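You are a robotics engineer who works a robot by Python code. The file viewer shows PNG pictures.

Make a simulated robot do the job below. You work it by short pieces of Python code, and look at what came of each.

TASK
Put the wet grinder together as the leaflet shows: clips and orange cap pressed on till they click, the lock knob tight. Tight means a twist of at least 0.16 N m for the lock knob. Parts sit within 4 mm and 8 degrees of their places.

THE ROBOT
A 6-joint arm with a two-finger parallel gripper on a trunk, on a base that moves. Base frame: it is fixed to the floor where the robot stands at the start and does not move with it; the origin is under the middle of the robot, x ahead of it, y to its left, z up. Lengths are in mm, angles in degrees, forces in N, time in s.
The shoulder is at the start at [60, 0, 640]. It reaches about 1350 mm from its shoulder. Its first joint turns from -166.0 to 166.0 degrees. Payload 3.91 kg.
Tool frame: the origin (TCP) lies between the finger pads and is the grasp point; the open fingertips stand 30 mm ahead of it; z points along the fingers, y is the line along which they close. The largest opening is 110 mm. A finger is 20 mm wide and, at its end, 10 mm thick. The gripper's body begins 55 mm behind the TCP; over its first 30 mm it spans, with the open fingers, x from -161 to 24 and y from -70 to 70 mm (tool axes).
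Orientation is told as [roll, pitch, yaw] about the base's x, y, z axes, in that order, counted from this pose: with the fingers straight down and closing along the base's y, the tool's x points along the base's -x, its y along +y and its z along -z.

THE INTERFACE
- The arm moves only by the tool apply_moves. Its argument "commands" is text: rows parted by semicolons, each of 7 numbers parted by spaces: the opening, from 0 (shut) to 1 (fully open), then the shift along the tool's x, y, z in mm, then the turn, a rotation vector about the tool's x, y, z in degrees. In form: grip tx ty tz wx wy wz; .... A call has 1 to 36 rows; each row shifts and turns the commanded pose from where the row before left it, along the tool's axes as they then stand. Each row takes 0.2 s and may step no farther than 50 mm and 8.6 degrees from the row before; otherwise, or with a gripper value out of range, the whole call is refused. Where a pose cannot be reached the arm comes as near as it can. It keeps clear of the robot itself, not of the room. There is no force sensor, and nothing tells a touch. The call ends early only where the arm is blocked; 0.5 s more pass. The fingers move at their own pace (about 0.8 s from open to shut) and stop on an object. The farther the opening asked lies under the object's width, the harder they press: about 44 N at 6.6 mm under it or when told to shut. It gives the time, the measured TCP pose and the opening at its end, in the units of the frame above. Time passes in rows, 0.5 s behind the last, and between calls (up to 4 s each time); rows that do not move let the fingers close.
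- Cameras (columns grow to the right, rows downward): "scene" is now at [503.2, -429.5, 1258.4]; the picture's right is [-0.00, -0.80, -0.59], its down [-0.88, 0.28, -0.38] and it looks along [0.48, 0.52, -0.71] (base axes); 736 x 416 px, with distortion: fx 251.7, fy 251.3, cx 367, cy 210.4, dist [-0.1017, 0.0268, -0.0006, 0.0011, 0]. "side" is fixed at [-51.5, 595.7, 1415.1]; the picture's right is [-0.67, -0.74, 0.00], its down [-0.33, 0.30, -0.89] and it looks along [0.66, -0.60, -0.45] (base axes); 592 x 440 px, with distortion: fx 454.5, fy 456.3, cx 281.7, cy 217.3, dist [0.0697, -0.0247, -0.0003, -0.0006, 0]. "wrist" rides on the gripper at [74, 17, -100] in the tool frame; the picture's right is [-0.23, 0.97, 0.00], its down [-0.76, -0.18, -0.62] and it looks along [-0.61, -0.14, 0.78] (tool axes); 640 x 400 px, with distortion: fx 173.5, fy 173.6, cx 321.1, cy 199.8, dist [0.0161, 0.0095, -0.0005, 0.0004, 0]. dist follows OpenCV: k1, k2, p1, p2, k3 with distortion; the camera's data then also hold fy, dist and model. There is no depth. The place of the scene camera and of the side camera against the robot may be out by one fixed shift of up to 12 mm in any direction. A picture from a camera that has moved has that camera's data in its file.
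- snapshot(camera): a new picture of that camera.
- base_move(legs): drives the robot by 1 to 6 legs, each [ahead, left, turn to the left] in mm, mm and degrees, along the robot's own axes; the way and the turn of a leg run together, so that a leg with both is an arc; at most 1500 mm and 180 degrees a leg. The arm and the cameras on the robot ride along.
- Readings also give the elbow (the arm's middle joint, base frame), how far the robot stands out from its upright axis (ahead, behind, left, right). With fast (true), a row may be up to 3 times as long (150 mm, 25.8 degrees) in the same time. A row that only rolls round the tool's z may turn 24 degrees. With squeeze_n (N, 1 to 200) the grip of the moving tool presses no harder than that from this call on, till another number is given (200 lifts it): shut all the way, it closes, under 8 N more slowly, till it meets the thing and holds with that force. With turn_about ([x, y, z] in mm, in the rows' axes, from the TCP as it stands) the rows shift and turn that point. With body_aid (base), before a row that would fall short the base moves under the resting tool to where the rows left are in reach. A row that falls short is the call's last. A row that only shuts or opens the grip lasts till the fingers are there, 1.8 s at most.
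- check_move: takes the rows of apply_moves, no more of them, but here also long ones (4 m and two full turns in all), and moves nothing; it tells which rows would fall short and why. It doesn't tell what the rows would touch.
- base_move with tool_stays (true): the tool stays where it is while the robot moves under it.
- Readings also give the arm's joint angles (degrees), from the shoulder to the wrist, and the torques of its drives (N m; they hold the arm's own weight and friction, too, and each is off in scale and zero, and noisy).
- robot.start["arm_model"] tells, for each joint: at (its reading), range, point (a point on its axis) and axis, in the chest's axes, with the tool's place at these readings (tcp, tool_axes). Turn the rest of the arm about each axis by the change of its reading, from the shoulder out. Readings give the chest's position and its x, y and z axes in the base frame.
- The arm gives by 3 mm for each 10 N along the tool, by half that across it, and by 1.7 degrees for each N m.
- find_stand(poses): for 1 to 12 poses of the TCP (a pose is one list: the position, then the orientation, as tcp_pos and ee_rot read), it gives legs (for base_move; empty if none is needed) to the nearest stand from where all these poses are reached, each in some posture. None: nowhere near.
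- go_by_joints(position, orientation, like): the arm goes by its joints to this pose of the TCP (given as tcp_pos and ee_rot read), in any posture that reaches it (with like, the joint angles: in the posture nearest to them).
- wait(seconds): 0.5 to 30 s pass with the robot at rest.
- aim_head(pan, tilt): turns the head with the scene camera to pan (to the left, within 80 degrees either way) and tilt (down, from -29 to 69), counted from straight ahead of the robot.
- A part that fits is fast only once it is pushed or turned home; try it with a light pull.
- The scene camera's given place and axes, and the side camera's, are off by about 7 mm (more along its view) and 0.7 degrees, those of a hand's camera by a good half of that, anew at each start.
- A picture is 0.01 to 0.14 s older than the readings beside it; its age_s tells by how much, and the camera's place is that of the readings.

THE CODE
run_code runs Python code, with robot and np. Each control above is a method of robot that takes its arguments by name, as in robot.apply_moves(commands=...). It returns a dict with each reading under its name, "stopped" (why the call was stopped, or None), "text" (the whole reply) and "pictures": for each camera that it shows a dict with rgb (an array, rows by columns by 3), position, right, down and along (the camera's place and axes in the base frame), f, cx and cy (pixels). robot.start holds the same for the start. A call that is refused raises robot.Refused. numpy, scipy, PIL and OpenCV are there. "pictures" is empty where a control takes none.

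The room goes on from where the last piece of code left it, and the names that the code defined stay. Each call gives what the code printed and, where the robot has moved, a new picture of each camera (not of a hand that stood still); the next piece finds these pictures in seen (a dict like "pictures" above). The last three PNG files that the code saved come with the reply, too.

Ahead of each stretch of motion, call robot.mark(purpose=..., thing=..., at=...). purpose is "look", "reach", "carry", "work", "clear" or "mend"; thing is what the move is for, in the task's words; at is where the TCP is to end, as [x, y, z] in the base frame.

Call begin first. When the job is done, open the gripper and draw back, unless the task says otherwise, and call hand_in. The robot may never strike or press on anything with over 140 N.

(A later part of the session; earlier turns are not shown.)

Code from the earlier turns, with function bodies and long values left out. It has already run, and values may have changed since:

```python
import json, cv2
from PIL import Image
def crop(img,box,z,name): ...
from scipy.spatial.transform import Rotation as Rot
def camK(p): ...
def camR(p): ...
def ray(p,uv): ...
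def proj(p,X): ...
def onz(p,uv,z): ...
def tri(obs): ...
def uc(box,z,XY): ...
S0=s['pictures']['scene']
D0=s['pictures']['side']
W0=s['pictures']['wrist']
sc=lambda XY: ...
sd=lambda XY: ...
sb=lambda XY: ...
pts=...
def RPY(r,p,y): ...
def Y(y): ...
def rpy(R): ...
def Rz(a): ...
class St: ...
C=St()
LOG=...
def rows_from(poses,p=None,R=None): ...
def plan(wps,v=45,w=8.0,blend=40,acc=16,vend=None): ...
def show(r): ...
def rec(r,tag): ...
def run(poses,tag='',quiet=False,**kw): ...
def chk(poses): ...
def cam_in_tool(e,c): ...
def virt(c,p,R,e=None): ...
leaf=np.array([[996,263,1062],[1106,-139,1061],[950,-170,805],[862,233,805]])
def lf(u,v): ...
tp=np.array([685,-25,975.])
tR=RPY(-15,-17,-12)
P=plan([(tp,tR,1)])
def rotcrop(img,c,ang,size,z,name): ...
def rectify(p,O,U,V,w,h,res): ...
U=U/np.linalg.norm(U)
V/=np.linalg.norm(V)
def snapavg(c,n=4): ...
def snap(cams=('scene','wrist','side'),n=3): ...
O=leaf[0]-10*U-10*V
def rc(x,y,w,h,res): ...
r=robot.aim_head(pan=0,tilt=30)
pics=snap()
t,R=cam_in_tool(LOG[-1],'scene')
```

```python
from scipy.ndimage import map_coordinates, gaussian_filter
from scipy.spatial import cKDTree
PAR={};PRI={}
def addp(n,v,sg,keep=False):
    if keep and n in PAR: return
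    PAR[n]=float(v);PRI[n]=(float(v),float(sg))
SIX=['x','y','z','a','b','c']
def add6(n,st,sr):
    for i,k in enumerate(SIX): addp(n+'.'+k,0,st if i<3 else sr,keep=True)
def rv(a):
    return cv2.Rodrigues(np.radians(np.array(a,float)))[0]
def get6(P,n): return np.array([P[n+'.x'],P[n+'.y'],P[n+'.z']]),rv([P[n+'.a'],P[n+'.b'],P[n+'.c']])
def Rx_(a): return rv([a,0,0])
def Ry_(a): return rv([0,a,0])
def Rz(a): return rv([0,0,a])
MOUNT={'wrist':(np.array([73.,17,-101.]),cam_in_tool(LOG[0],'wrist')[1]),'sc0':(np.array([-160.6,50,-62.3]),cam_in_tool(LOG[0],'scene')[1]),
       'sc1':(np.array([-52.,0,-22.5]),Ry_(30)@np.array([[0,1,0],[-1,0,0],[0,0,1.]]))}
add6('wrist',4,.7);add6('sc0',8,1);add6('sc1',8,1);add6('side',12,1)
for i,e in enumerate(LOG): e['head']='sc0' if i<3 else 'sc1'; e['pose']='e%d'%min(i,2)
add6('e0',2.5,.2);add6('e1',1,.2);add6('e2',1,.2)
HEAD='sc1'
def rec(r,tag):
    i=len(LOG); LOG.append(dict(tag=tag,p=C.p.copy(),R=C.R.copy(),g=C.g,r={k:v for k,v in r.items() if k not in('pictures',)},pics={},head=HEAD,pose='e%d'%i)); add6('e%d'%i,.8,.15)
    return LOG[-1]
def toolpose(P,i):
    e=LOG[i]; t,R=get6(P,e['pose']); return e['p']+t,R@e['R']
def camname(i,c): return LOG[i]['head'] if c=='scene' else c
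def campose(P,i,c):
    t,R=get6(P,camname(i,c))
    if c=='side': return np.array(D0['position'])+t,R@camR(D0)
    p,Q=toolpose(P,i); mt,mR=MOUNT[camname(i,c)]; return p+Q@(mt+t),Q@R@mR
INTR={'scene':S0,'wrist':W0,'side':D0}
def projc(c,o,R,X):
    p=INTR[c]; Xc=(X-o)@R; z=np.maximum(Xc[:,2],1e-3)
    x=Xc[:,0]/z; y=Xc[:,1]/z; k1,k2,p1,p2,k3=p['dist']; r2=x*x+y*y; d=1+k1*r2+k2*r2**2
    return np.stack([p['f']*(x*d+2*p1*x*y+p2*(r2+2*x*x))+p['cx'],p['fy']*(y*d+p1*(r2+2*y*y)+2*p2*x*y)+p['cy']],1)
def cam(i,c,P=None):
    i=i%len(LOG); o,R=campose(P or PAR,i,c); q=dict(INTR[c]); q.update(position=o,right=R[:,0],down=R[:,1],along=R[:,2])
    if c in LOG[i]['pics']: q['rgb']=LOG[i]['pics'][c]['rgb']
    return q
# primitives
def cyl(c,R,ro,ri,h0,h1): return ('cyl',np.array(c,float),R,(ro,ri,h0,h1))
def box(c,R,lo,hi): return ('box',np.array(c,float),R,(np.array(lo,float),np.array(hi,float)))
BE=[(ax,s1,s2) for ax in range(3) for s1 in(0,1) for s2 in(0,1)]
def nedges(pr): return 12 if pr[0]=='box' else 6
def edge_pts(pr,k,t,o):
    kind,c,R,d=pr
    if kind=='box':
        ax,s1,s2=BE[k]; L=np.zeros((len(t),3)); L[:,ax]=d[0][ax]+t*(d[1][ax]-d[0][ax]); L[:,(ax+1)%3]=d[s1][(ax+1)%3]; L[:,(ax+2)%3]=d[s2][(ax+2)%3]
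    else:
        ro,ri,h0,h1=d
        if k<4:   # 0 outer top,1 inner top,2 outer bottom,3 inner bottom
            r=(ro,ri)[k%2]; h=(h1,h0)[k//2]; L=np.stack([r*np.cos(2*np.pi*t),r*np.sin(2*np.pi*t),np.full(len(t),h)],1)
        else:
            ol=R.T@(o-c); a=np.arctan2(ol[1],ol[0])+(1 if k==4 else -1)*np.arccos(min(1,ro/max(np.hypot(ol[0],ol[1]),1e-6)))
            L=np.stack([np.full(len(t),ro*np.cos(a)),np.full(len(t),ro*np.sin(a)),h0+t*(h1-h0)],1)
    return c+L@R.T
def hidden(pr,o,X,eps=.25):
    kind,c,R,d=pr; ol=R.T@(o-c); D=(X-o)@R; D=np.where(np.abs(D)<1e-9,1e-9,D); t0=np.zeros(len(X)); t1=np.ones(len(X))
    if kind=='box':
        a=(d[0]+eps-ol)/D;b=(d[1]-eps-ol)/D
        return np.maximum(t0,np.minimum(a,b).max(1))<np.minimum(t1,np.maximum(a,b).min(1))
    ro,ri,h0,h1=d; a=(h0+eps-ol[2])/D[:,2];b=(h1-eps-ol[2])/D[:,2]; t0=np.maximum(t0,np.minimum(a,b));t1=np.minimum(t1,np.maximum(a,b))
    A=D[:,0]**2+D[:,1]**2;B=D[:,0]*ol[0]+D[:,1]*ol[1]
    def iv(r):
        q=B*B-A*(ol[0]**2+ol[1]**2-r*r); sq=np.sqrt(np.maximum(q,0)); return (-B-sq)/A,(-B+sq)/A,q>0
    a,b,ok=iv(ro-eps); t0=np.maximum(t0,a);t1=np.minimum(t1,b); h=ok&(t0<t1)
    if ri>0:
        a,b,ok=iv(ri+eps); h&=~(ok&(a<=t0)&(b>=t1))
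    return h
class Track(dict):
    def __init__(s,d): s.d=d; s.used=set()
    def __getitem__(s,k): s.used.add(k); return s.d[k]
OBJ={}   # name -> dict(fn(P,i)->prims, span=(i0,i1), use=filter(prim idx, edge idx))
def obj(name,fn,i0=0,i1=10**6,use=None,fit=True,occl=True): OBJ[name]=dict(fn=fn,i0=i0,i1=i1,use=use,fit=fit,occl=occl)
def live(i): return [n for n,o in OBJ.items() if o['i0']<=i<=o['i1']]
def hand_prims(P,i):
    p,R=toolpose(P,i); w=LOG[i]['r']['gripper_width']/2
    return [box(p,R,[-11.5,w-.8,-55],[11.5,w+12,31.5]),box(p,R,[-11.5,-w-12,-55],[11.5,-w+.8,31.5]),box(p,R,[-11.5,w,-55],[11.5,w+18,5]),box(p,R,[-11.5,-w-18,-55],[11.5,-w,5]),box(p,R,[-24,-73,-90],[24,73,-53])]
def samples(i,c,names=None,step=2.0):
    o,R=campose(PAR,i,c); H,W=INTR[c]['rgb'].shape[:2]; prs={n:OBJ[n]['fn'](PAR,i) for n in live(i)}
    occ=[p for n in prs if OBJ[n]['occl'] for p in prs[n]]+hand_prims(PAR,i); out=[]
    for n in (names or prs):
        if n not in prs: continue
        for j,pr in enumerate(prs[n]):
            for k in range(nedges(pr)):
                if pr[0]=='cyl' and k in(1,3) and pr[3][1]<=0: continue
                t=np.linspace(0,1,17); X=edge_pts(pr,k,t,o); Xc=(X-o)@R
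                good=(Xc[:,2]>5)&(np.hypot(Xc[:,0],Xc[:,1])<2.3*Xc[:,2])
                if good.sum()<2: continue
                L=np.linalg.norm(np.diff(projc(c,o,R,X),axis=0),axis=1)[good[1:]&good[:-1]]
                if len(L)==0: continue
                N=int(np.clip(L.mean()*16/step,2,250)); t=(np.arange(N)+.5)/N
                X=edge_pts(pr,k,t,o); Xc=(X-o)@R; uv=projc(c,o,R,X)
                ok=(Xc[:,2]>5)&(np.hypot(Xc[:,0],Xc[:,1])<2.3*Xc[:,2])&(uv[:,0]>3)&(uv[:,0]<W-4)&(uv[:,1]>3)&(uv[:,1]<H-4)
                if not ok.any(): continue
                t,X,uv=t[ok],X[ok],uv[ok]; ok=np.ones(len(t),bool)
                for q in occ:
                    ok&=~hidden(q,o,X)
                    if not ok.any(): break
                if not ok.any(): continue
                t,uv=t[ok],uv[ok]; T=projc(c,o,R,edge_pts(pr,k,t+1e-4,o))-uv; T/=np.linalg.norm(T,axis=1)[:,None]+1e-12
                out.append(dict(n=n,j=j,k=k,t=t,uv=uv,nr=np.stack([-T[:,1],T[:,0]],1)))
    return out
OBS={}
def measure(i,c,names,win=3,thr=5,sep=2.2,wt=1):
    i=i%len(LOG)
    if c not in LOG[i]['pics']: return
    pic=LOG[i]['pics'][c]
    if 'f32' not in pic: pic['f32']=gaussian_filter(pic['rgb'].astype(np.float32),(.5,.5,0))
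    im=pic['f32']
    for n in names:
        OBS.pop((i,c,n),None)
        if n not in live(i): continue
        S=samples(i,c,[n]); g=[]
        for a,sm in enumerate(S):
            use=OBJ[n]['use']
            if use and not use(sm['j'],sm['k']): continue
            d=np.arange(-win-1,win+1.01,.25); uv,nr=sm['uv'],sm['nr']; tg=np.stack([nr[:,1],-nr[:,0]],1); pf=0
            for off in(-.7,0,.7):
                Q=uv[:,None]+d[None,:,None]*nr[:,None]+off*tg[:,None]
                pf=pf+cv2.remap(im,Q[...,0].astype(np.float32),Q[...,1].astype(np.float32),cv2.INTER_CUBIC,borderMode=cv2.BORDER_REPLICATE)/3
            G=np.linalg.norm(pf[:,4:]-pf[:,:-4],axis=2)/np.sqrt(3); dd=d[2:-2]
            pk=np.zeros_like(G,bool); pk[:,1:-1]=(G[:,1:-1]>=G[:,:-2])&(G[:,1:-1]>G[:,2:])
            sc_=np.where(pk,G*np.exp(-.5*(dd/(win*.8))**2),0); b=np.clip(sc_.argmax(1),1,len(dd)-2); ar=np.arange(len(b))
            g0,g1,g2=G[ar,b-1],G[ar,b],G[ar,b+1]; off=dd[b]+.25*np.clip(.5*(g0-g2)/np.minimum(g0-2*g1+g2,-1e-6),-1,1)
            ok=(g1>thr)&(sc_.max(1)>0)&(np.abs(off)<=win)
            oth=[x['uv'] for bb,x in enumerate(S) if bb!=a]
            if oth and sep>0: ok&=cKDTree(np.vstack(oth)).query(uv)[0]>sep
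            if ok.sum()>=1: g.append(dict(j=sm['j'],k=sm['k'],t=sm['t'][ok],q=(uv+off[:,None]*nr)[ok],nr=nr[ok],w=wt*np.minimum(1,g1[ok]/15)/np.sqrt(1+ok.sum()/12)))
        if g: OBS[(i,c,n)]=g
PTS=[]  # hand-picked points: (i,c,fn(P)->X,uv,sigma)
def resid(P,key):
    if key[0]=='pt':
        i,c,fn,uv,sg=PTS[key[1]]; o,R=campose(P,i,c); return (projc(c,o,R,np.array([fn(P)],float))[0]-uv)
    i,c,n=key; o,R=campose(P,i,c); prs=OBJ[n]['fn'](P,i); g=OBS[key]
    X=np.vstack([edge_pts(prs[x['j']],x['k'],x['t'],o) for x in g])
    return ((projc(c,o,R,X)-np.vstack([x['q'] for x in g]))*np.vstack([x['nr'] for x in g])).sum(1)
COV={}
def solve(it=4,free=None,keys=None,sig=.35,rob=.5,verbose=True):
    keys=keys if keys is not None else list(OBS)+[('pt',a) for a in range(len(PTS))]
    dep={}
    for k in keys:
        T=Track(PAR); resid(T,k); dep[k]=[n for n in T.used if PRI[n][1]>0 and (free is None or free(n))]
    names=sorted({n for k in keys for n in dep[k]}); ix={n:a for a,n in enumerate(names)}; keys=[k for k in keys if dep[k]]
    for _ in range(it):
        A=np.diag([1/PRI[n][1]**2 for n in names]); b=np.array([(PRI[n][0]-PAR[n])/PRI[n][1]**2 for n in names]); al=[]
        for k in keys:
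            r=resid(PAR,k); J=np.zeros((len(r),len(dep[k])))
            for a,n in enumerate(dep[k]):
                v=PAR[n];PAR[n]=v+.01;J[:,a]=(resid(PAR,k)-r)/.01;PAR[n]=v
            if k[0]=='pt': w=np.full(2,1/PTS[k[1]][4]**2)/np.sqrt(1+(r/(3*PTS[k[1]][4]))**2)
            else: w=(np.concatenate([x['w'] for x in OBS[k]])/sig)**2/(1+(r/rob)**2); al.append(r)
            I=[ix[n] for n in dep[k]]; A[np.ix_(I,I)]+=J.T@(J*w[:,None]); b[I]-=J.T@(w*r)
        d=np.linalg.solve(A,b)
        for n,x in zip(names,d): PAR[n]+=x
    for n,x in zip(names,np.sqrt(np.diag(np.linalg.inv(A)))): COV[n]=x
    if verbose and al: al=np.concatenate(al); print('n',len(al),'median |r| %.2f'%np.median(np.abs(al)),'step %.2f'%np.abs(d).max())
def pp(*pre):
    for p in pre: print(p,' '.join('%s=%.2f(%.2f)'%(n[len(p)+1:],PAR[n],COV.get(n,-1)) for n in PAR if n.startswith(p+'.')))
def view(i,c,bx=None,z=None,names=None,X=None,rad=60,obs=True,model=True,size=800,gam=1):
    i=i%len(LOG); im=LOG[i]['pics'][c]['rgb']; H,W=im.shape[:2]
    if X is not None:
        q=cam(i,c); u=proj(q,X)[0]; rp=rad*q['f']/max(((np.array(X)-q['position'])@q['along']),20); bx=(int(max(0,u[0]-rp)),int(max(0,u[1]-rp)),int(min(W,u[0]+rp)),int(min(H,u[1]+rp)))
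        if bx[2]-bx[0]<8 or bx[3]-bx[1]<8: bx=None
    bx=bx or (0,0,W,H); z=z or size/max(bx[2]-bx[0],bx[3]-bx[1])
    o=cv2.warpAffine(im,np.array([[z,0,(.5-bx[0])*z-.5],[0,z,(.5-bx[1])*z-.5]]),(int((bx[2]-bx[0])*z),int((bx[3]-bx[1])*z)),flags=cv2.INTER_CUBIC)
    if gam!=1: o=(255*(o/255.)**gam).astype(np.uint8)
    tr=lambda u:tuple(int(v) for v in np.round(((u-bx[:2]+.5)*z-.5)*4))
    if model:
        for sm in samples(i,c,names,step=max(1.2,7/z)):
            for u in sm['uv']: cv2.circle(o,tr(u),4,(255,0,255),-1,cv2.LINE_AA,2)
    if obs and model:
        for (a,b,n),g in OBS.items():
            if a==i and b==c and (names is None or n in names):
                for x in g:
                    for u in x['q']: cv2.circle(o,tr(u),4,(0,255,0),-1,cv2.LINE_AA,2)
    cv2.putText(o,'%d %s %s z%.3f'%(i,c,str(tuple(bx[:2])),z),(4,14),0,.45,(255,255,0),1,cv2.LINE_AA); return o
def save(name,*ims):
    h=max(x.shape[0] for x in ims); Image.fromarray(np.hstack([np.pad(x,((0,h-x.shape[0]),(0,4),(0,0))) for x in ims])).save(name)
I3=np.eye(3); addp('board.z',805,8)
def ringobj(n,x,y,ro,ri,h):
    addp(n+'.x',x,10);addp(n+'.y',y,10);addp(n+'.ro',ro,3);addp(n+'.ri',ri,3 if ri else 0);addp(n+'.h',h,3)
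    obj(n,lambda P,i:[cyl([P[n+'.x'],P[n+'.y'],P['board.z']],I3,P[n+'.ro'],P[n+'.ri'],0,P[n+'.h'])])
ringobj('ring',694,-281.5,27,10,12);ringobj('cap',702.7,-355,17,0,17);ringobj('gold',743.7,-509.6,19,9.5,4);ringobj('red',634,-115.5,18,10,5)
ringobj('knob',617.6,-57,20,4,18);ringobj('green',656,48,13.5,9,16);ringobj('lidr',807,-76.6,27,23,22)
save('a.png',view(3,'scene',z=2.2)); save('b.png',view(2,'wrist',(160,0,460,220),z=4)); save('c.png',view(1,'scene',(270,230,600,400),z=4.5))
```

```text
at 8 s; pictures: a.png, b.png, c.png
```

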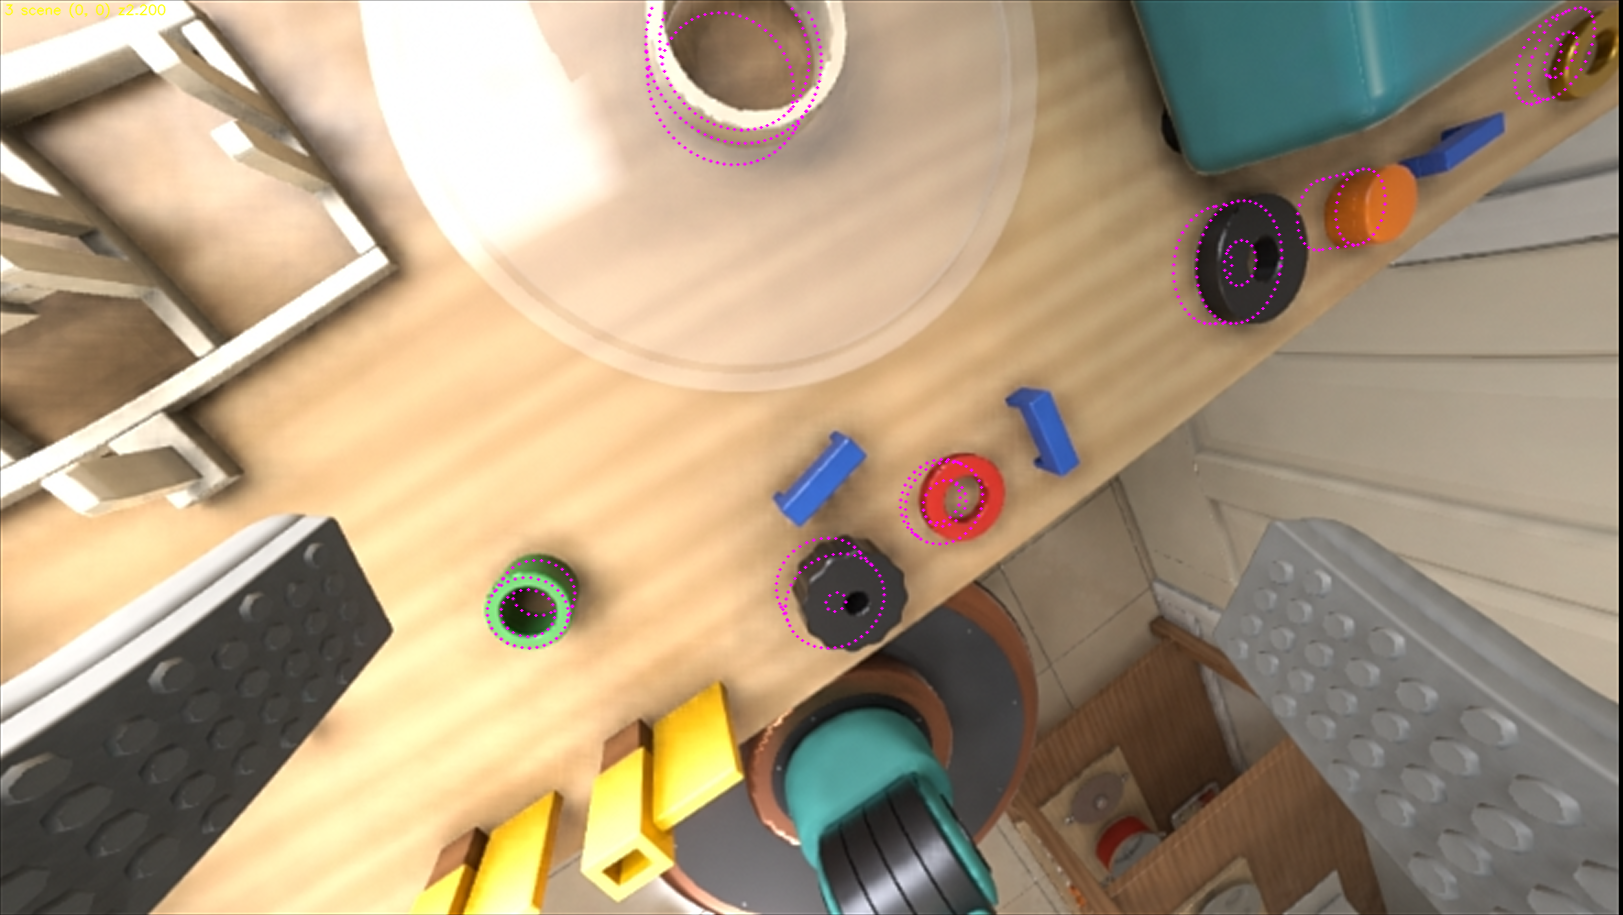

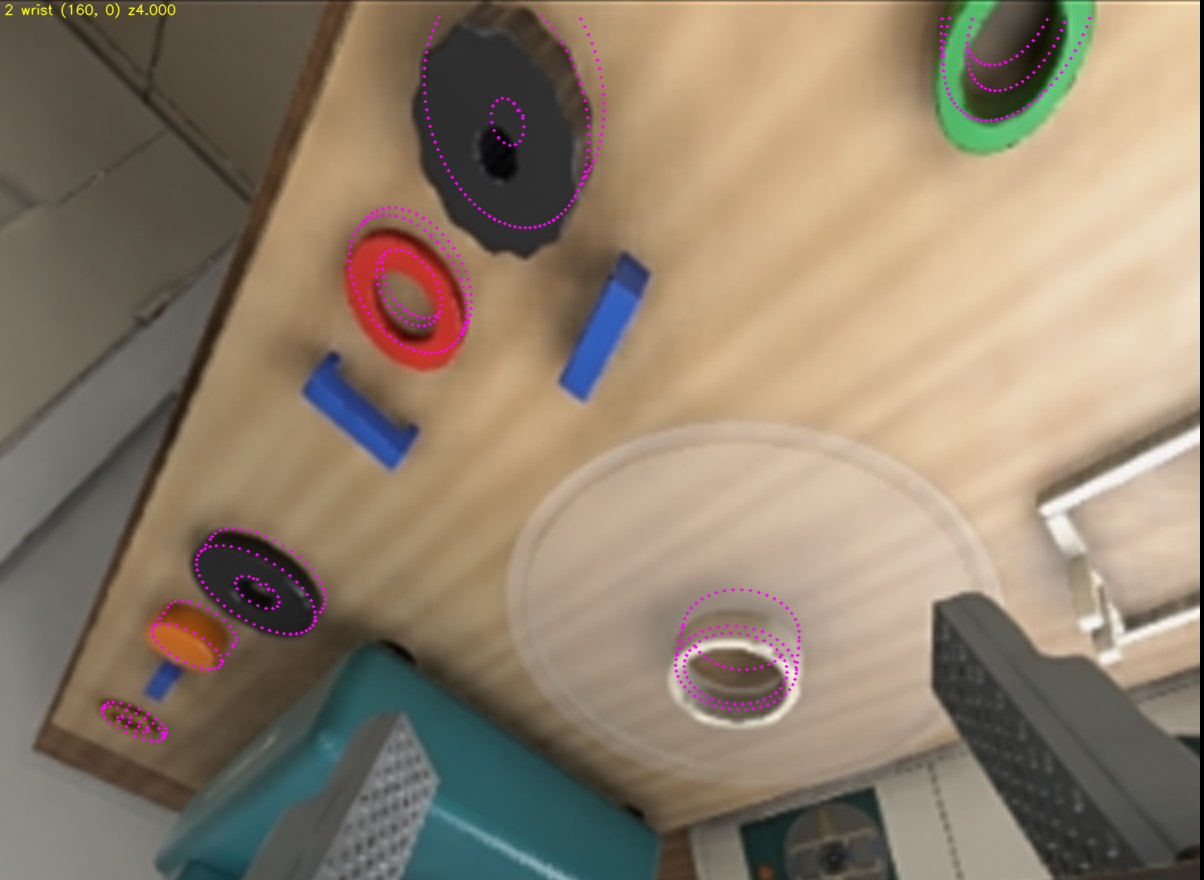

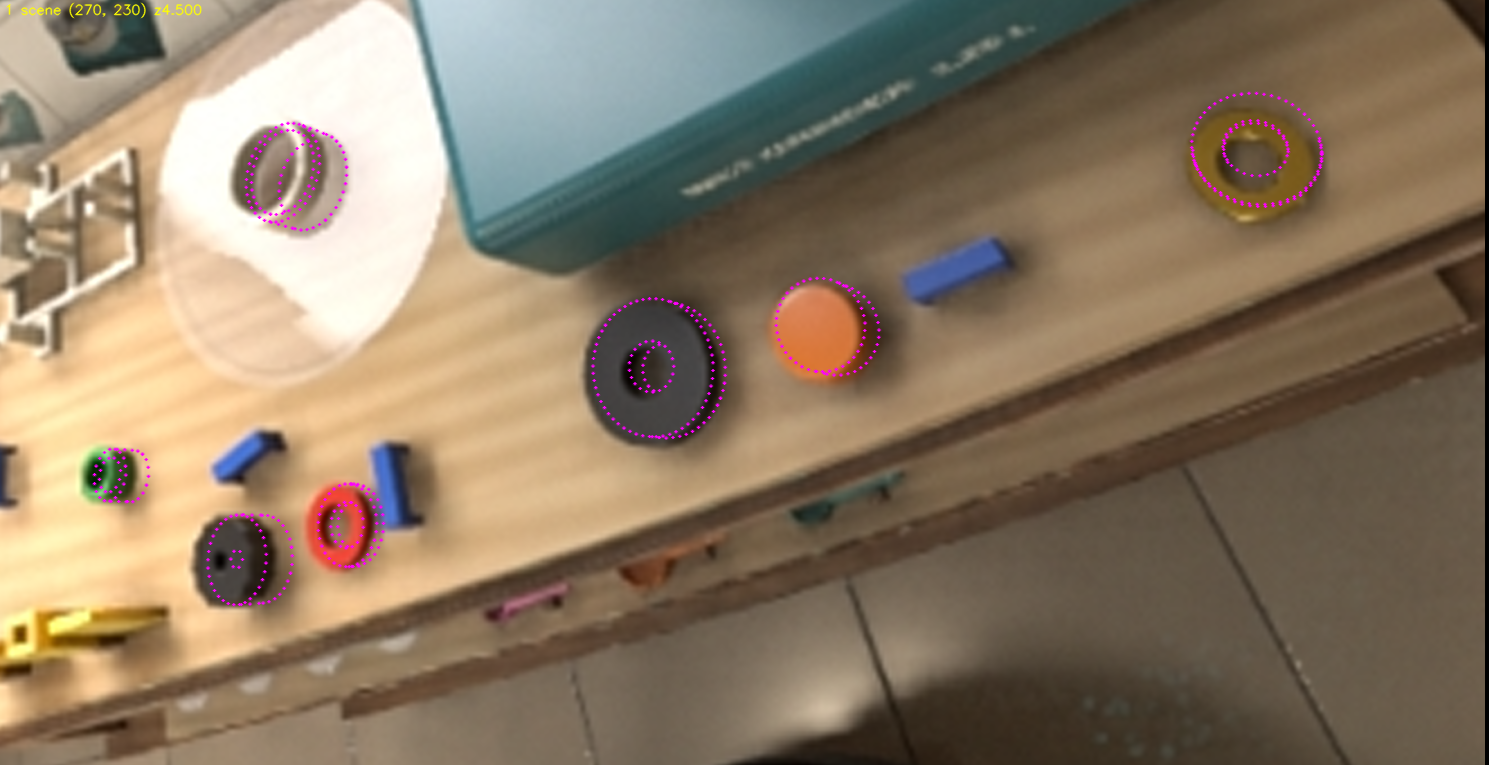

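```python
def addpt(i,c,fn,uv,sg=.7): PTS.append((i%len(LOG),c,fn,np.array(uv,float),sg))
def top(n): return lambda P:[P[n+'.x'],P[n+'.y'],P['board.z']+P[n+'.h']]
s3=lambda XY:uc((0,0),2.2,XY); w2=lambda XY:uc((160,0),4,XY); s1=lambda XY:uc((270,230),4.5,XY)
PTS.clear()
for n,a,b,c_ in [('ring',(1266,259),(253,592),(645,371)),('cap',(1385,203),(185,647),(815,331)),('gold',(1601,50),(132,722),(1252,163)),('red',(966,498),(403,304),(338,526)),('knob',(856,602),(497,156),(220,560)),('green',(529,613),(1012,52),(97,474)),('lidr',None,(735,684),(268,172))]:
    if a: addpt(3,'scene',top(n),s3(a),1)
    addpt(2,'wrist',top(n),w2(b),1); addpt(1,'scene',top(n),s1(c_),1)
    k={'cap':'orange','lidr':'lidring'}.get(n,n); addpt(0,'scene',top(n),pts[k][0],1); addpt(0,'side',top(n),pts[k][1],1)
addp('fin.w',10,.7);addp('fin.o',55,.3);addp('fin.z',30,.2)
def fin(i,sx,sy):
    def f(P):
        p,R=toolpose(P,i); return p+R@np.array([sx*P['fin.w'],sy*P['fin.o'],P['fin.z']])
    return f
for sx,sy,a,b in [(-1,1,(333,517),(934,688)),(1,1,(392,630),(934,605)),(-1,-1,(1272,521),(438,781)),(1,-1,(1213,634),(402,714))]:
    addpt(3,'scene',fin(3,sx,sy),s3(a),.7); addpt(2,'wrist',fin(2,sx,sy),w2(b),.5)
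def freept(n,X): 
    for k,v in zip('xyz',X): addp(n+'.'+k,v,30)
    return lambda P:[P[n+'.x'],P[n+'.y'],P[n+'.z']]
f=freept('hubp',[786,143,865]); addpt(0,'scene',f,pts['hub'][0]);addpt(0,'side',f,pts['hub'][1]);addpt(2,'wrist',f,uc((400,0),6,(885,797)))
f=freept('scrp',[580,42,870]); addpt(0,'scene',f,pts['scr1'][0]);addpt(0,'side',f,pts['scr1'][1]);addpt(3,'scene',f,s3((625,866)));addpt(1,'scene',f,s1((20,634)))
f=freept('pinp',[917,-476,973]); addpt(0,'scene',f,pts['pin'][0],1);addpt(0,'side',f,pts['pin'][1],1);addpt(1,'scene',f,(471,120),1)
solve(6); pp('board','wrist','sc0','sc1','side','e0','e1','e2','fin','ring','cap','pinp')
RN=['ring','cap','gold','red','green','lidr']
VW=[(0,'scene'),(1,'scene'),(0,'side'),(0,'wrist'),(1,'wrist'),(2,'wrist'),(3,'scene')]
for win in(3,2,1.5):
    for i,c in VW: measure(i,c,RN,win)
    solve(3)
pp('board','wrist','sc0','sc1','side','e0','e1','e2','fin',*RN,'knob','pinp','hubp','scrp')
save('a.png',view(3,'scene',z=2.2)); save('b.png',view(2,'wrist',(160,0,460,220),z=4)); save('c.png',view(1,'scene',(270,230,600,400),z=4.5))
```

```text
board z=811.46(2.10)
wrist x=1.04(1.09) y=-1.95(0.78) z=2.85(0.94) a=0.68(0.24) b=0.07(0.42) c=-0.07(0.19)
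sc0 x=-0.42(4.21) y=2.93(4.32) z=4.56(4.27) a=0.35(0.40) b=-0.02(0.51) c=0.11(0.30)
sc1 x=6.93(0.47) y=-1.15(0.64) z=2.91(0.43) a=-0.21(0.25) b=-0.37(0.40) c=-0.11(0.22)
side x=0.21(8.11) y=-0.41(6.35) z=-1.98(8.97) a=-0.47(0.32) b=0.09(0.51) c=0.03(0.33)
e0 x=0.94(1.82) y=0.11(1.89) z=-0.18(2.02) a=-0.03(0.17) b=-0.03(0.18) c=-0.05(0.16)
e1 x=-0.14(0.96) y=0.03(0.96) z=-0.04(0.97) a=0.01(0.17) b=0.04(0.18) c=0.05(0.16)
e2 x=0.17(0.96) y=0.18(0.96) z=-0.02(0.98) a=-0.01(0.18) b=-0.02(0.20) c=0.05(0.18)
fin w=9.30(0.11) o=55.22(0.27) z=29.99(0.20)
ring x=690.52(1.75) y=-283.97(2.36) ro=27.00(-1.00) ri=10.00(-1.00) h=11.03(1.48)
cap x=699.08(1.92) y=-355.83(2.77) ro=17.00(-1.00) ri=0.00(-1.00) h=15.04(1.50)
pinp x=909.88(4.83) y=-473.44(3.71) z=978.74(4.02)
n 1301 median |r| 0.26 step 1.68
n 1347 median |r| 0.22 step 0.35
n 1354 median |r| 0.21 step 0.26
board z=809.44(1.07)
wrist x=-0.04(0.49) y=-1.73(0.34) z=0.62(0.58) a=0.50(0.11) b=0.82(0.17) c=-0.01(0.11)
sc0 x=-9.88(1.73) y=2.18(1.16) z=3.88(1.47) a=0.47(0.16) b=2.10(0.18) c=0.16(0.16)
sc1 x=6.21(0.29) y=-1.81(0.31) z=3.05(0.30) a=-0.35(0.12) b=0.16(0.19) c=0.16(0.12)
side x=6.68(6.29) y=7.62(3.98) z=15.07(6.18) a=-0.55(0.18) b=1.25(0.34) c=-0.21(0.24)
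e0 x=1.93(1.39) y=-1.31(1.25) z=2.84(1.38) a=0.05(0.12) b=-0.09(0.16) c=-0.13(0.12)
e1 x=1.18(0.89) y=0.72(0.90) z=0.58(0.89) a=-0.09(0.12) b=0.19(0.14) c=-0.26(0.11)
e2 x=-1.07(0.89) y=-0.24(0.92) z=-1.20(0.91) a=-0.34(0.12) b=0.24(0.15) c=0.05(0.12)
fin w=9.37(0.11) o=55.54(0.21) z=29.99(0.20)
ring x=686.19(1.06) y=-285.75(0.81) ro=27.98(0.12) ri=9.52(0.13) h=10.48(0.16)
cap x=693.73(1.17) y=-358.76(0.87) ro=16.76(0.11) ri=0.00(-1.00) h=16.60(0.17)
gold x=730.62(1.46) y=-508.53(1.13) ro=17.98(0.17) ri=9.06(0.18) h=4.07(0.12)
red x=629.83(0.95) y=-121.64(0.83) ro=17.96(0.10) ri=9.70(0.10) h=5.55(0.20)
green x=653.07(1.00) y=42.18(1.05) ro=13.87(0.08) ri=9.08(0.07) h=17.04(0.26)
lidr x=802.18(1.07) y=-81.99(0.97) ro=28.77(0.14) ri=24.48(0.12) h=21.06(0.36)
knob x=614.57(1.07) y=-63.53(1.09) ro=20.00(-1.00) ri=4.00(-1.00) h=21.06(1.01)
pinp x=907.27(3.52) y=-476.86(1.55) z=971.77(3.02)
hubp x=785.55(1.96) y=137.98(1.54) z=857.55(1.83)
scrp x=579.76(1.29) y=35.83(1.20) z=867.94(1.30)
at 8 s; pictures: a.png, b.png, c.png
```

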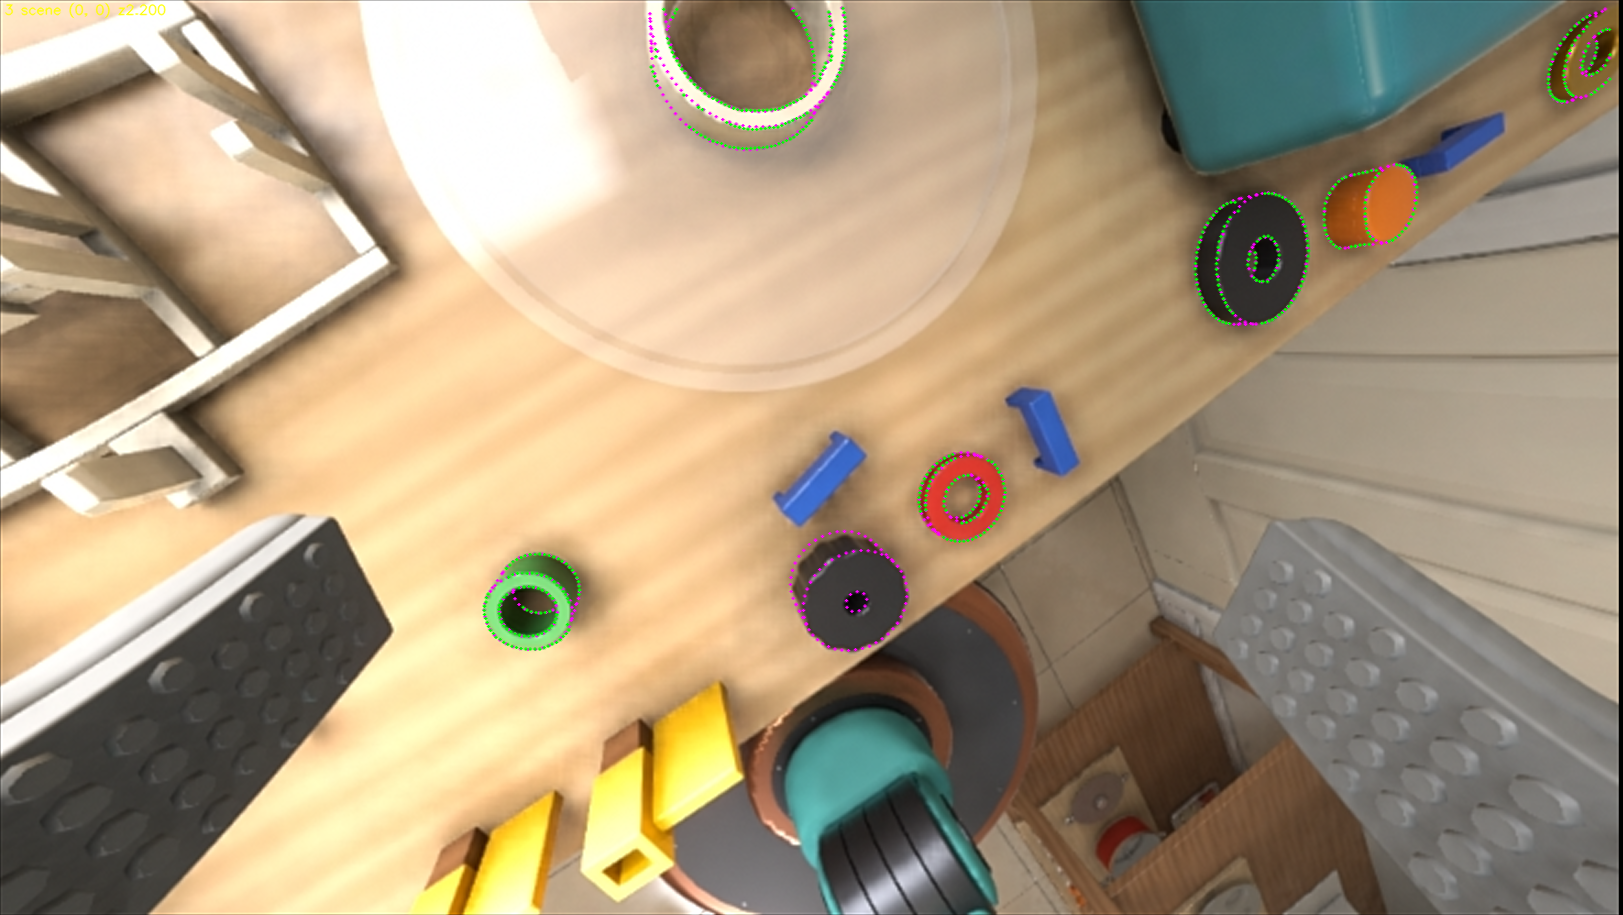

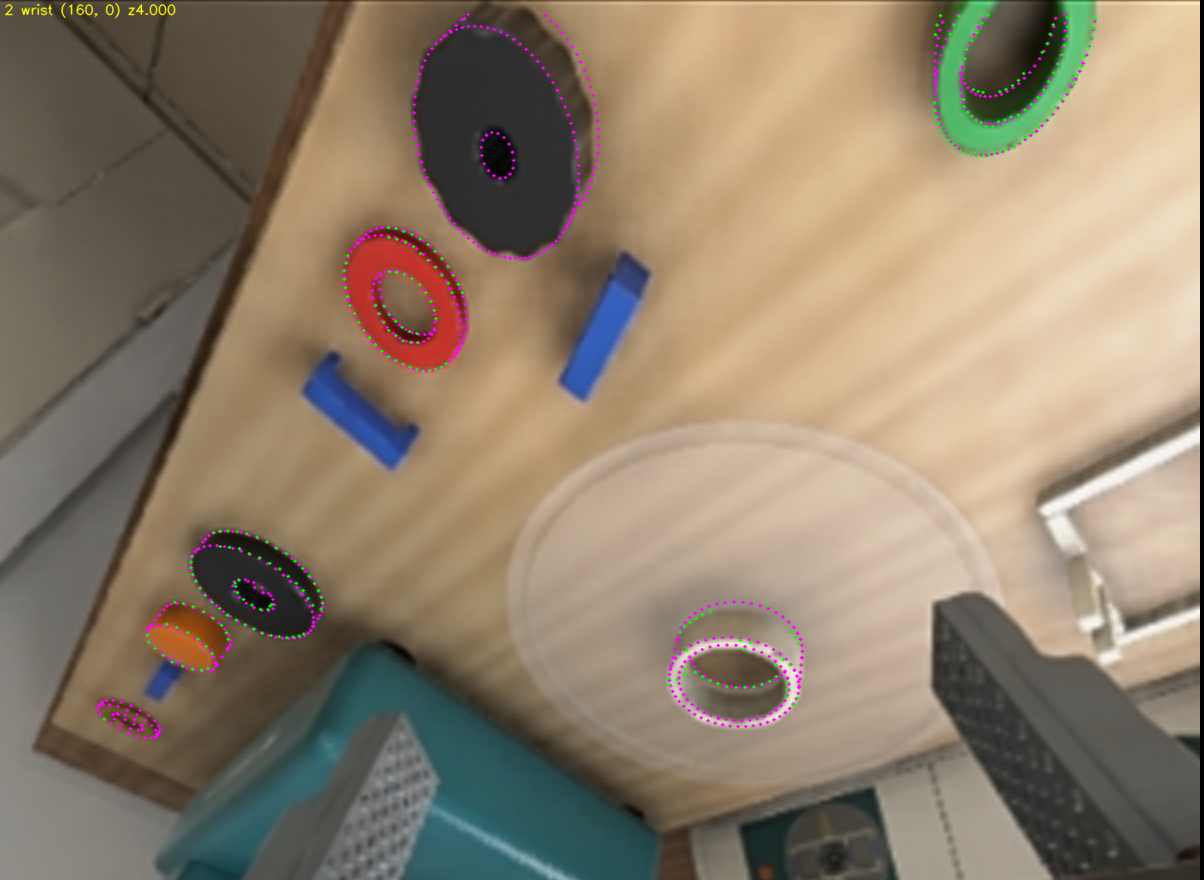

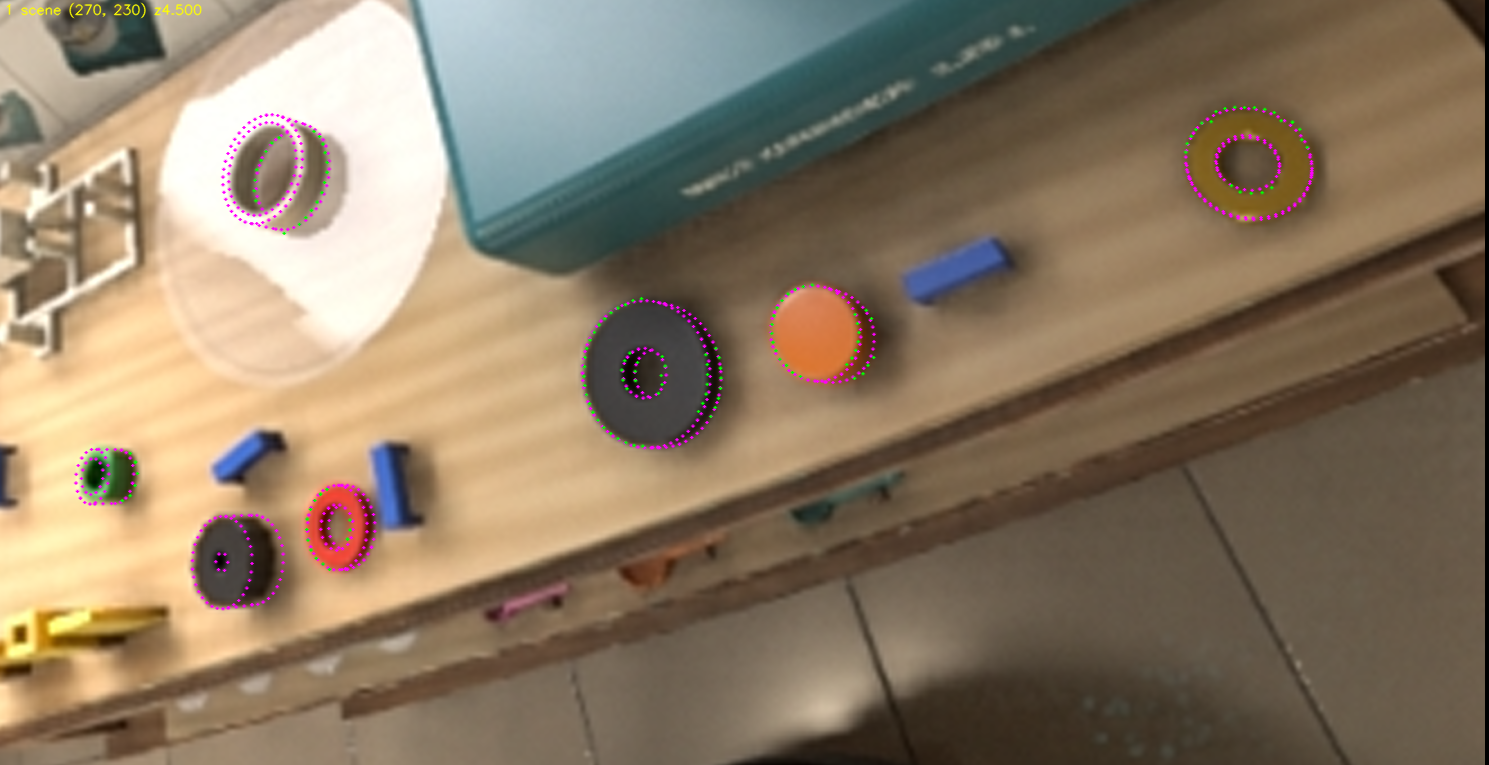

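```python
def go(wps,tag,purpose,thing,cams=('scene','wrist','side'),**kw):
    mk={k:kw.pop(k) for k in list(kw) if k in('squeeze_n','fast')}; hold=kw.pop('hold',0)
    P=plan(wps,**kw); P=P+[P[-1]]*hold
    t=robot.check_move(commands='; '.join(rows_from(P[:36])))['text']
    if 'every row' not in t: print(t); raise Exception('not in reach')
    robot.mark(purpose=purpose,thing=thing,at=[round(float(x),1) for x in wps[-1][0]])
    r=run(P,tag,**mk)
    if cams: snap(cams)
    return r
r=go([((696,-358,925),Y(-75),50/110)],'over cap','reach','orange cap')
save('a.png',view(-1,'scene',z=2.2)); save('b.png',view(-1,'wrist',z=2.4))
```

```text
[4] over cap rows 11 t 11.5 cmd [ 696. -358.  925.] [  0.   0. -75.] | err [-0.6  1.8  2.4] [0.26 0.17 0.2 ] w 50.2 stop None
   q [29.9, -1.2, 0.0, 106.5, 0.1, 74.8, 45.1] tau [1.61, -24.94, 0.15, -24.79, 0.44, 0.22, 0.07]
at 11 s; pictures: scene, wrist, side, a.png, b.png
```

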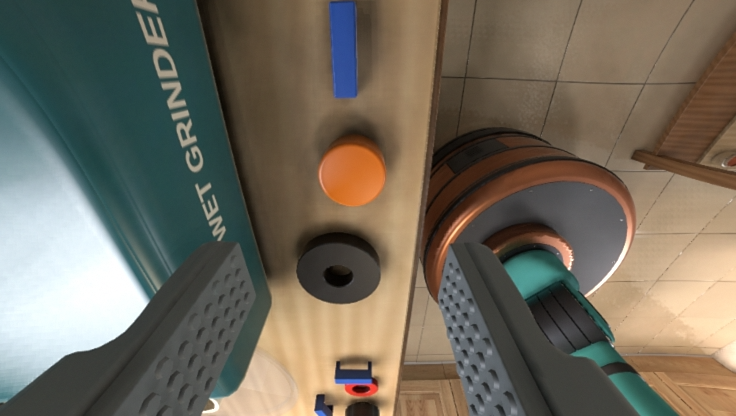

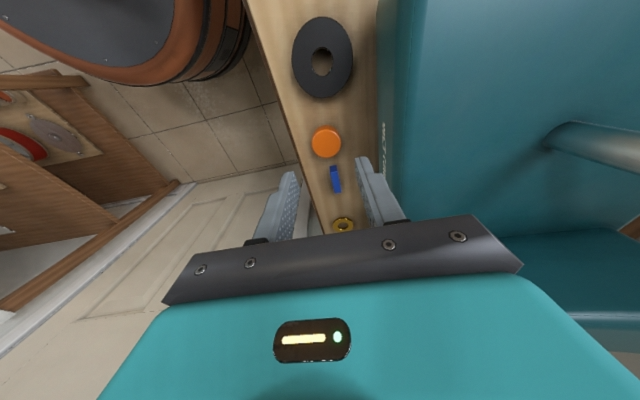

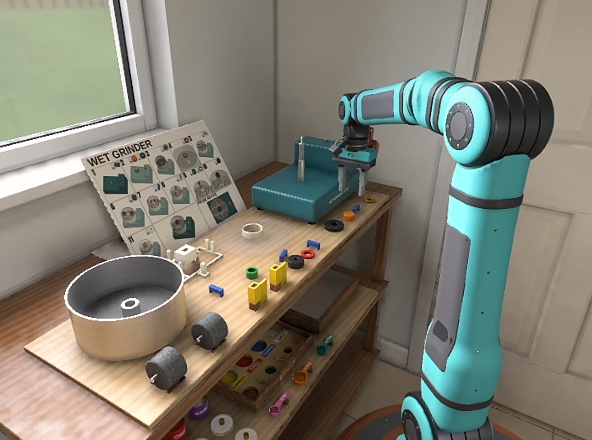

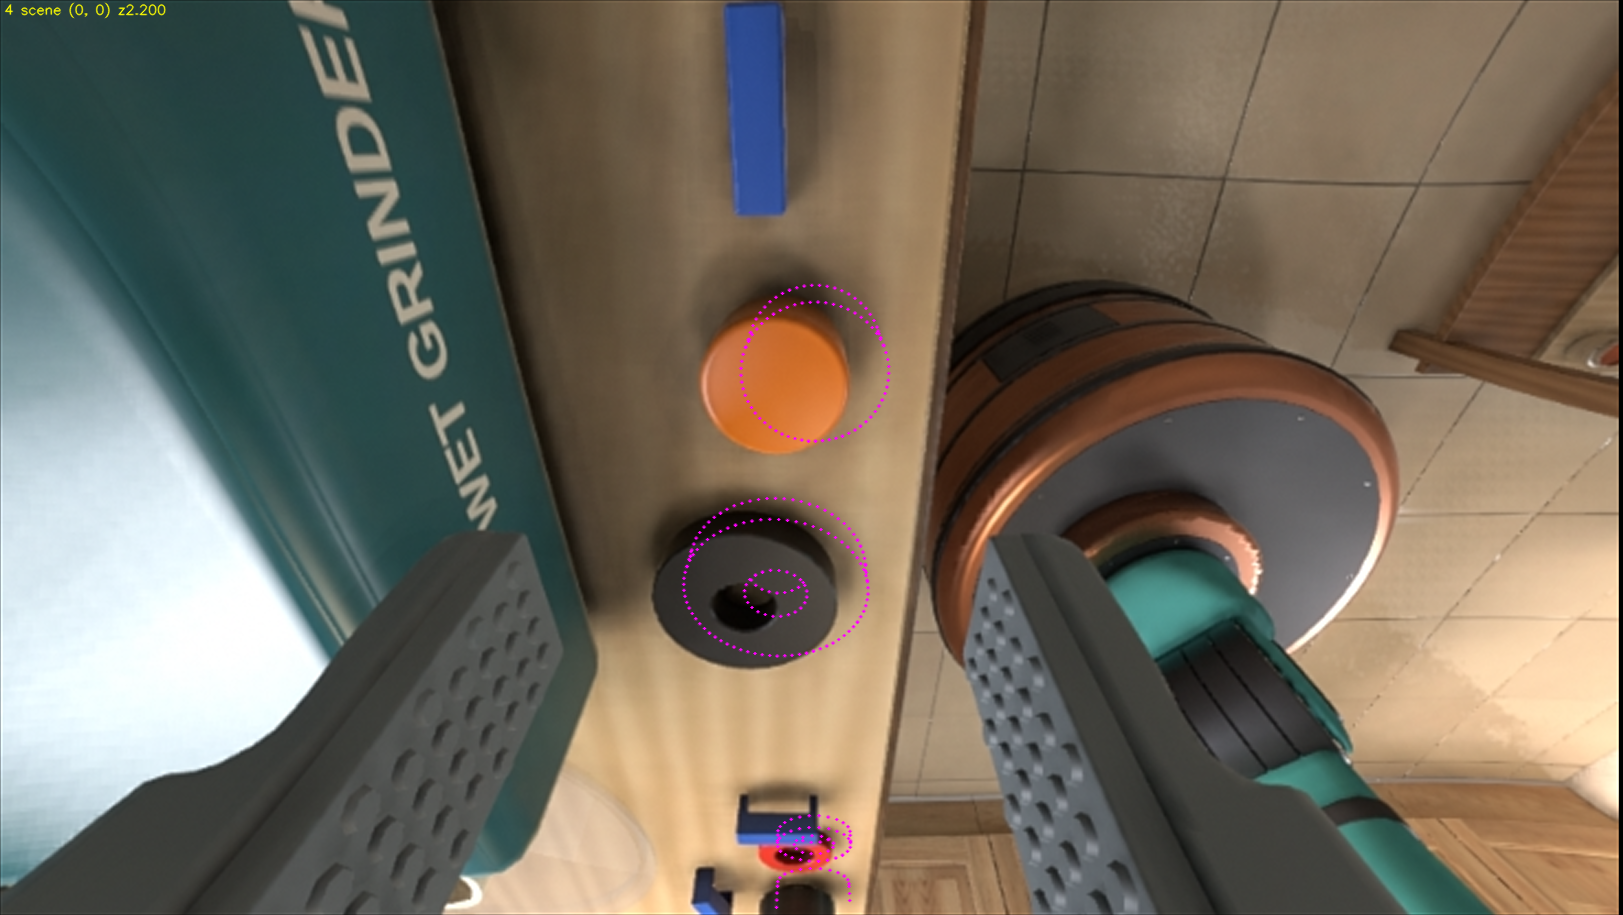

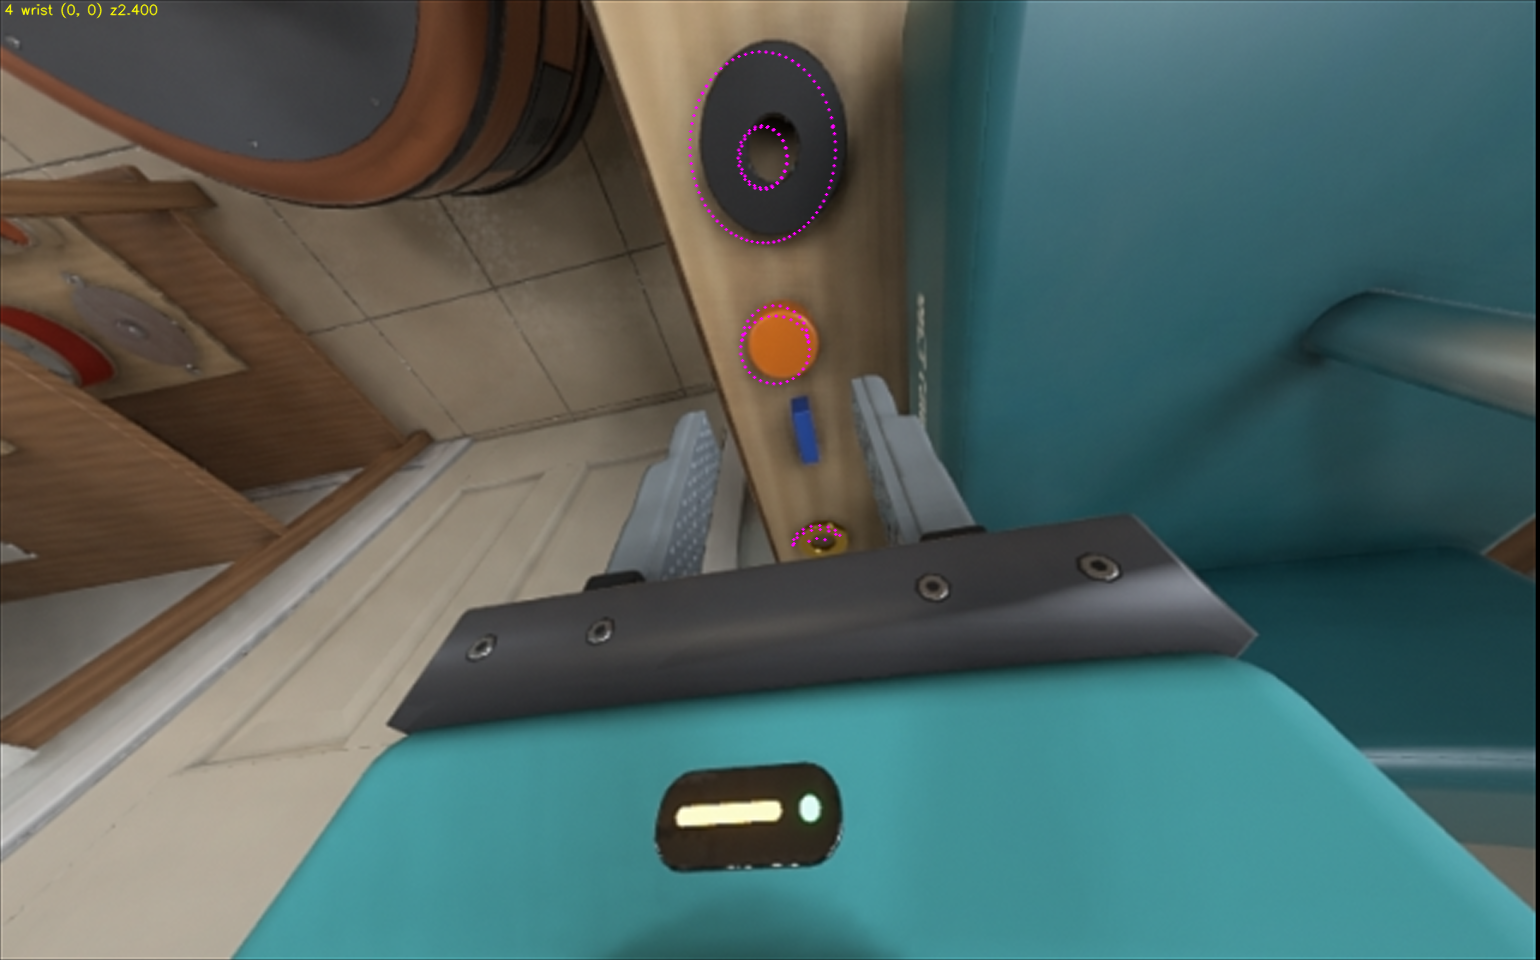

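```python
print(r['text'])
for i in (3,4):
    t,R=cam_in_tool(LOG[i],'scene'); print(t,Rot.from_matrix(R@MOUNT['sc1'][1].T).as_rotvec(degrees=True))
    t,R=cam_in_tool(LOG[i],'wrist'); print(t,Rot.from_matrix(R@MOUNT['wrist'][1].T).as_rotvec(degrees=True))
q=robot.snapshot(camera='scene'); print(q['text'], {k:v for k,v in q.items() if k not in('pictures','text')})
```

```text
time_s: 11.5
tcp_pos: [695.4, -356.2, 927.4]
ee_rot: [-0.1, 0.3, -74.8]
gripper_width: 50.2
joint angles: [29.9, -1.2, 0.0, 106.5, 0.1, 74.8, 45.1]
joint torques: [1.61, -24.94, 0.15, -24.79, 0.44, 0.22, 0.07]
elbow: [225.0, -89.7, 1236.1]
joints allow a turn about the tool's z of: [120.0, -210.0]
robot x, y, heading: [135.4, -72.6, 0.1]
stands out: [624.0, 305.0, 305.0, 402.0]
chest position: [196.7, -70.8, 639.2]
chest axes: [[1.0, 0.0012, -0.0027], [-0.0012, 1.0, 0.001], [0.0027, -0.001, 1.0]]
head pan, tilt: [-0.1, 30.0]
[-51.65   0.87 -23.61] [ 0.02  0.27 -0.15]
[  72.85   18.99 -102.84] [-0.03  0.29 -0.16]
[-50.07   0.25 -23.2 ] [ 0.22  0.22 -0.08]
[  75.11   18.36 -101.8 ] [ 0.23  0.26 -0.1 ]
taken {'stopped': None, 'taken': ''}
at 11 s; pictures: none, as the robot has not moved
```

```python
for k in 'xyz': addp('sh.'+k,0,6)
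add6('scn',6,.7)
for n in('sc0','sc1'):
    for i,k in enumerate(SIX): addp(n+'.'+k,0,1.2 if i<3 else .15)
for i,k in enumerate(SIX): addp('side.'+k,0,7 if i<3 else .7)
def campose(P,i,c):
    t,R=get6(P,camname(i,c))
    if c=='side': return np.array(D0['position'])+t+[P['sh.x'],P['sh.y'],P['sh.z']],R@DR0
    p,Q=toolpose(P,i); mt,mR=MOUNT[camname(i,c)]
    if c=='wrist': return p+Q@(mt+t),Q@R@mR
    t2,R2=get6(P,'scn'); return p+Q@(mt+t+mR@t2)+[P['sh.x'],P['sh.y'],P['sh.z']],Q@R@mR@R2
DR0=camR(D0)
save('a.png',view(-1,'scene',(200,220,290,320),z=8,model=False),view(-1,'scene',(410,220,500,320),z=8,model=False))
save('b.png',view(-1,'wrist',(260,140,400,220),z=10,model=False))
save('c.png',view(3,'scene',(110,210,200,310),z=8,model=False),view(3,'scene',(535,210,625,310),z=8,model=False))
```

```text
at 11 s; pictures: a.png, b.png, c.png
```

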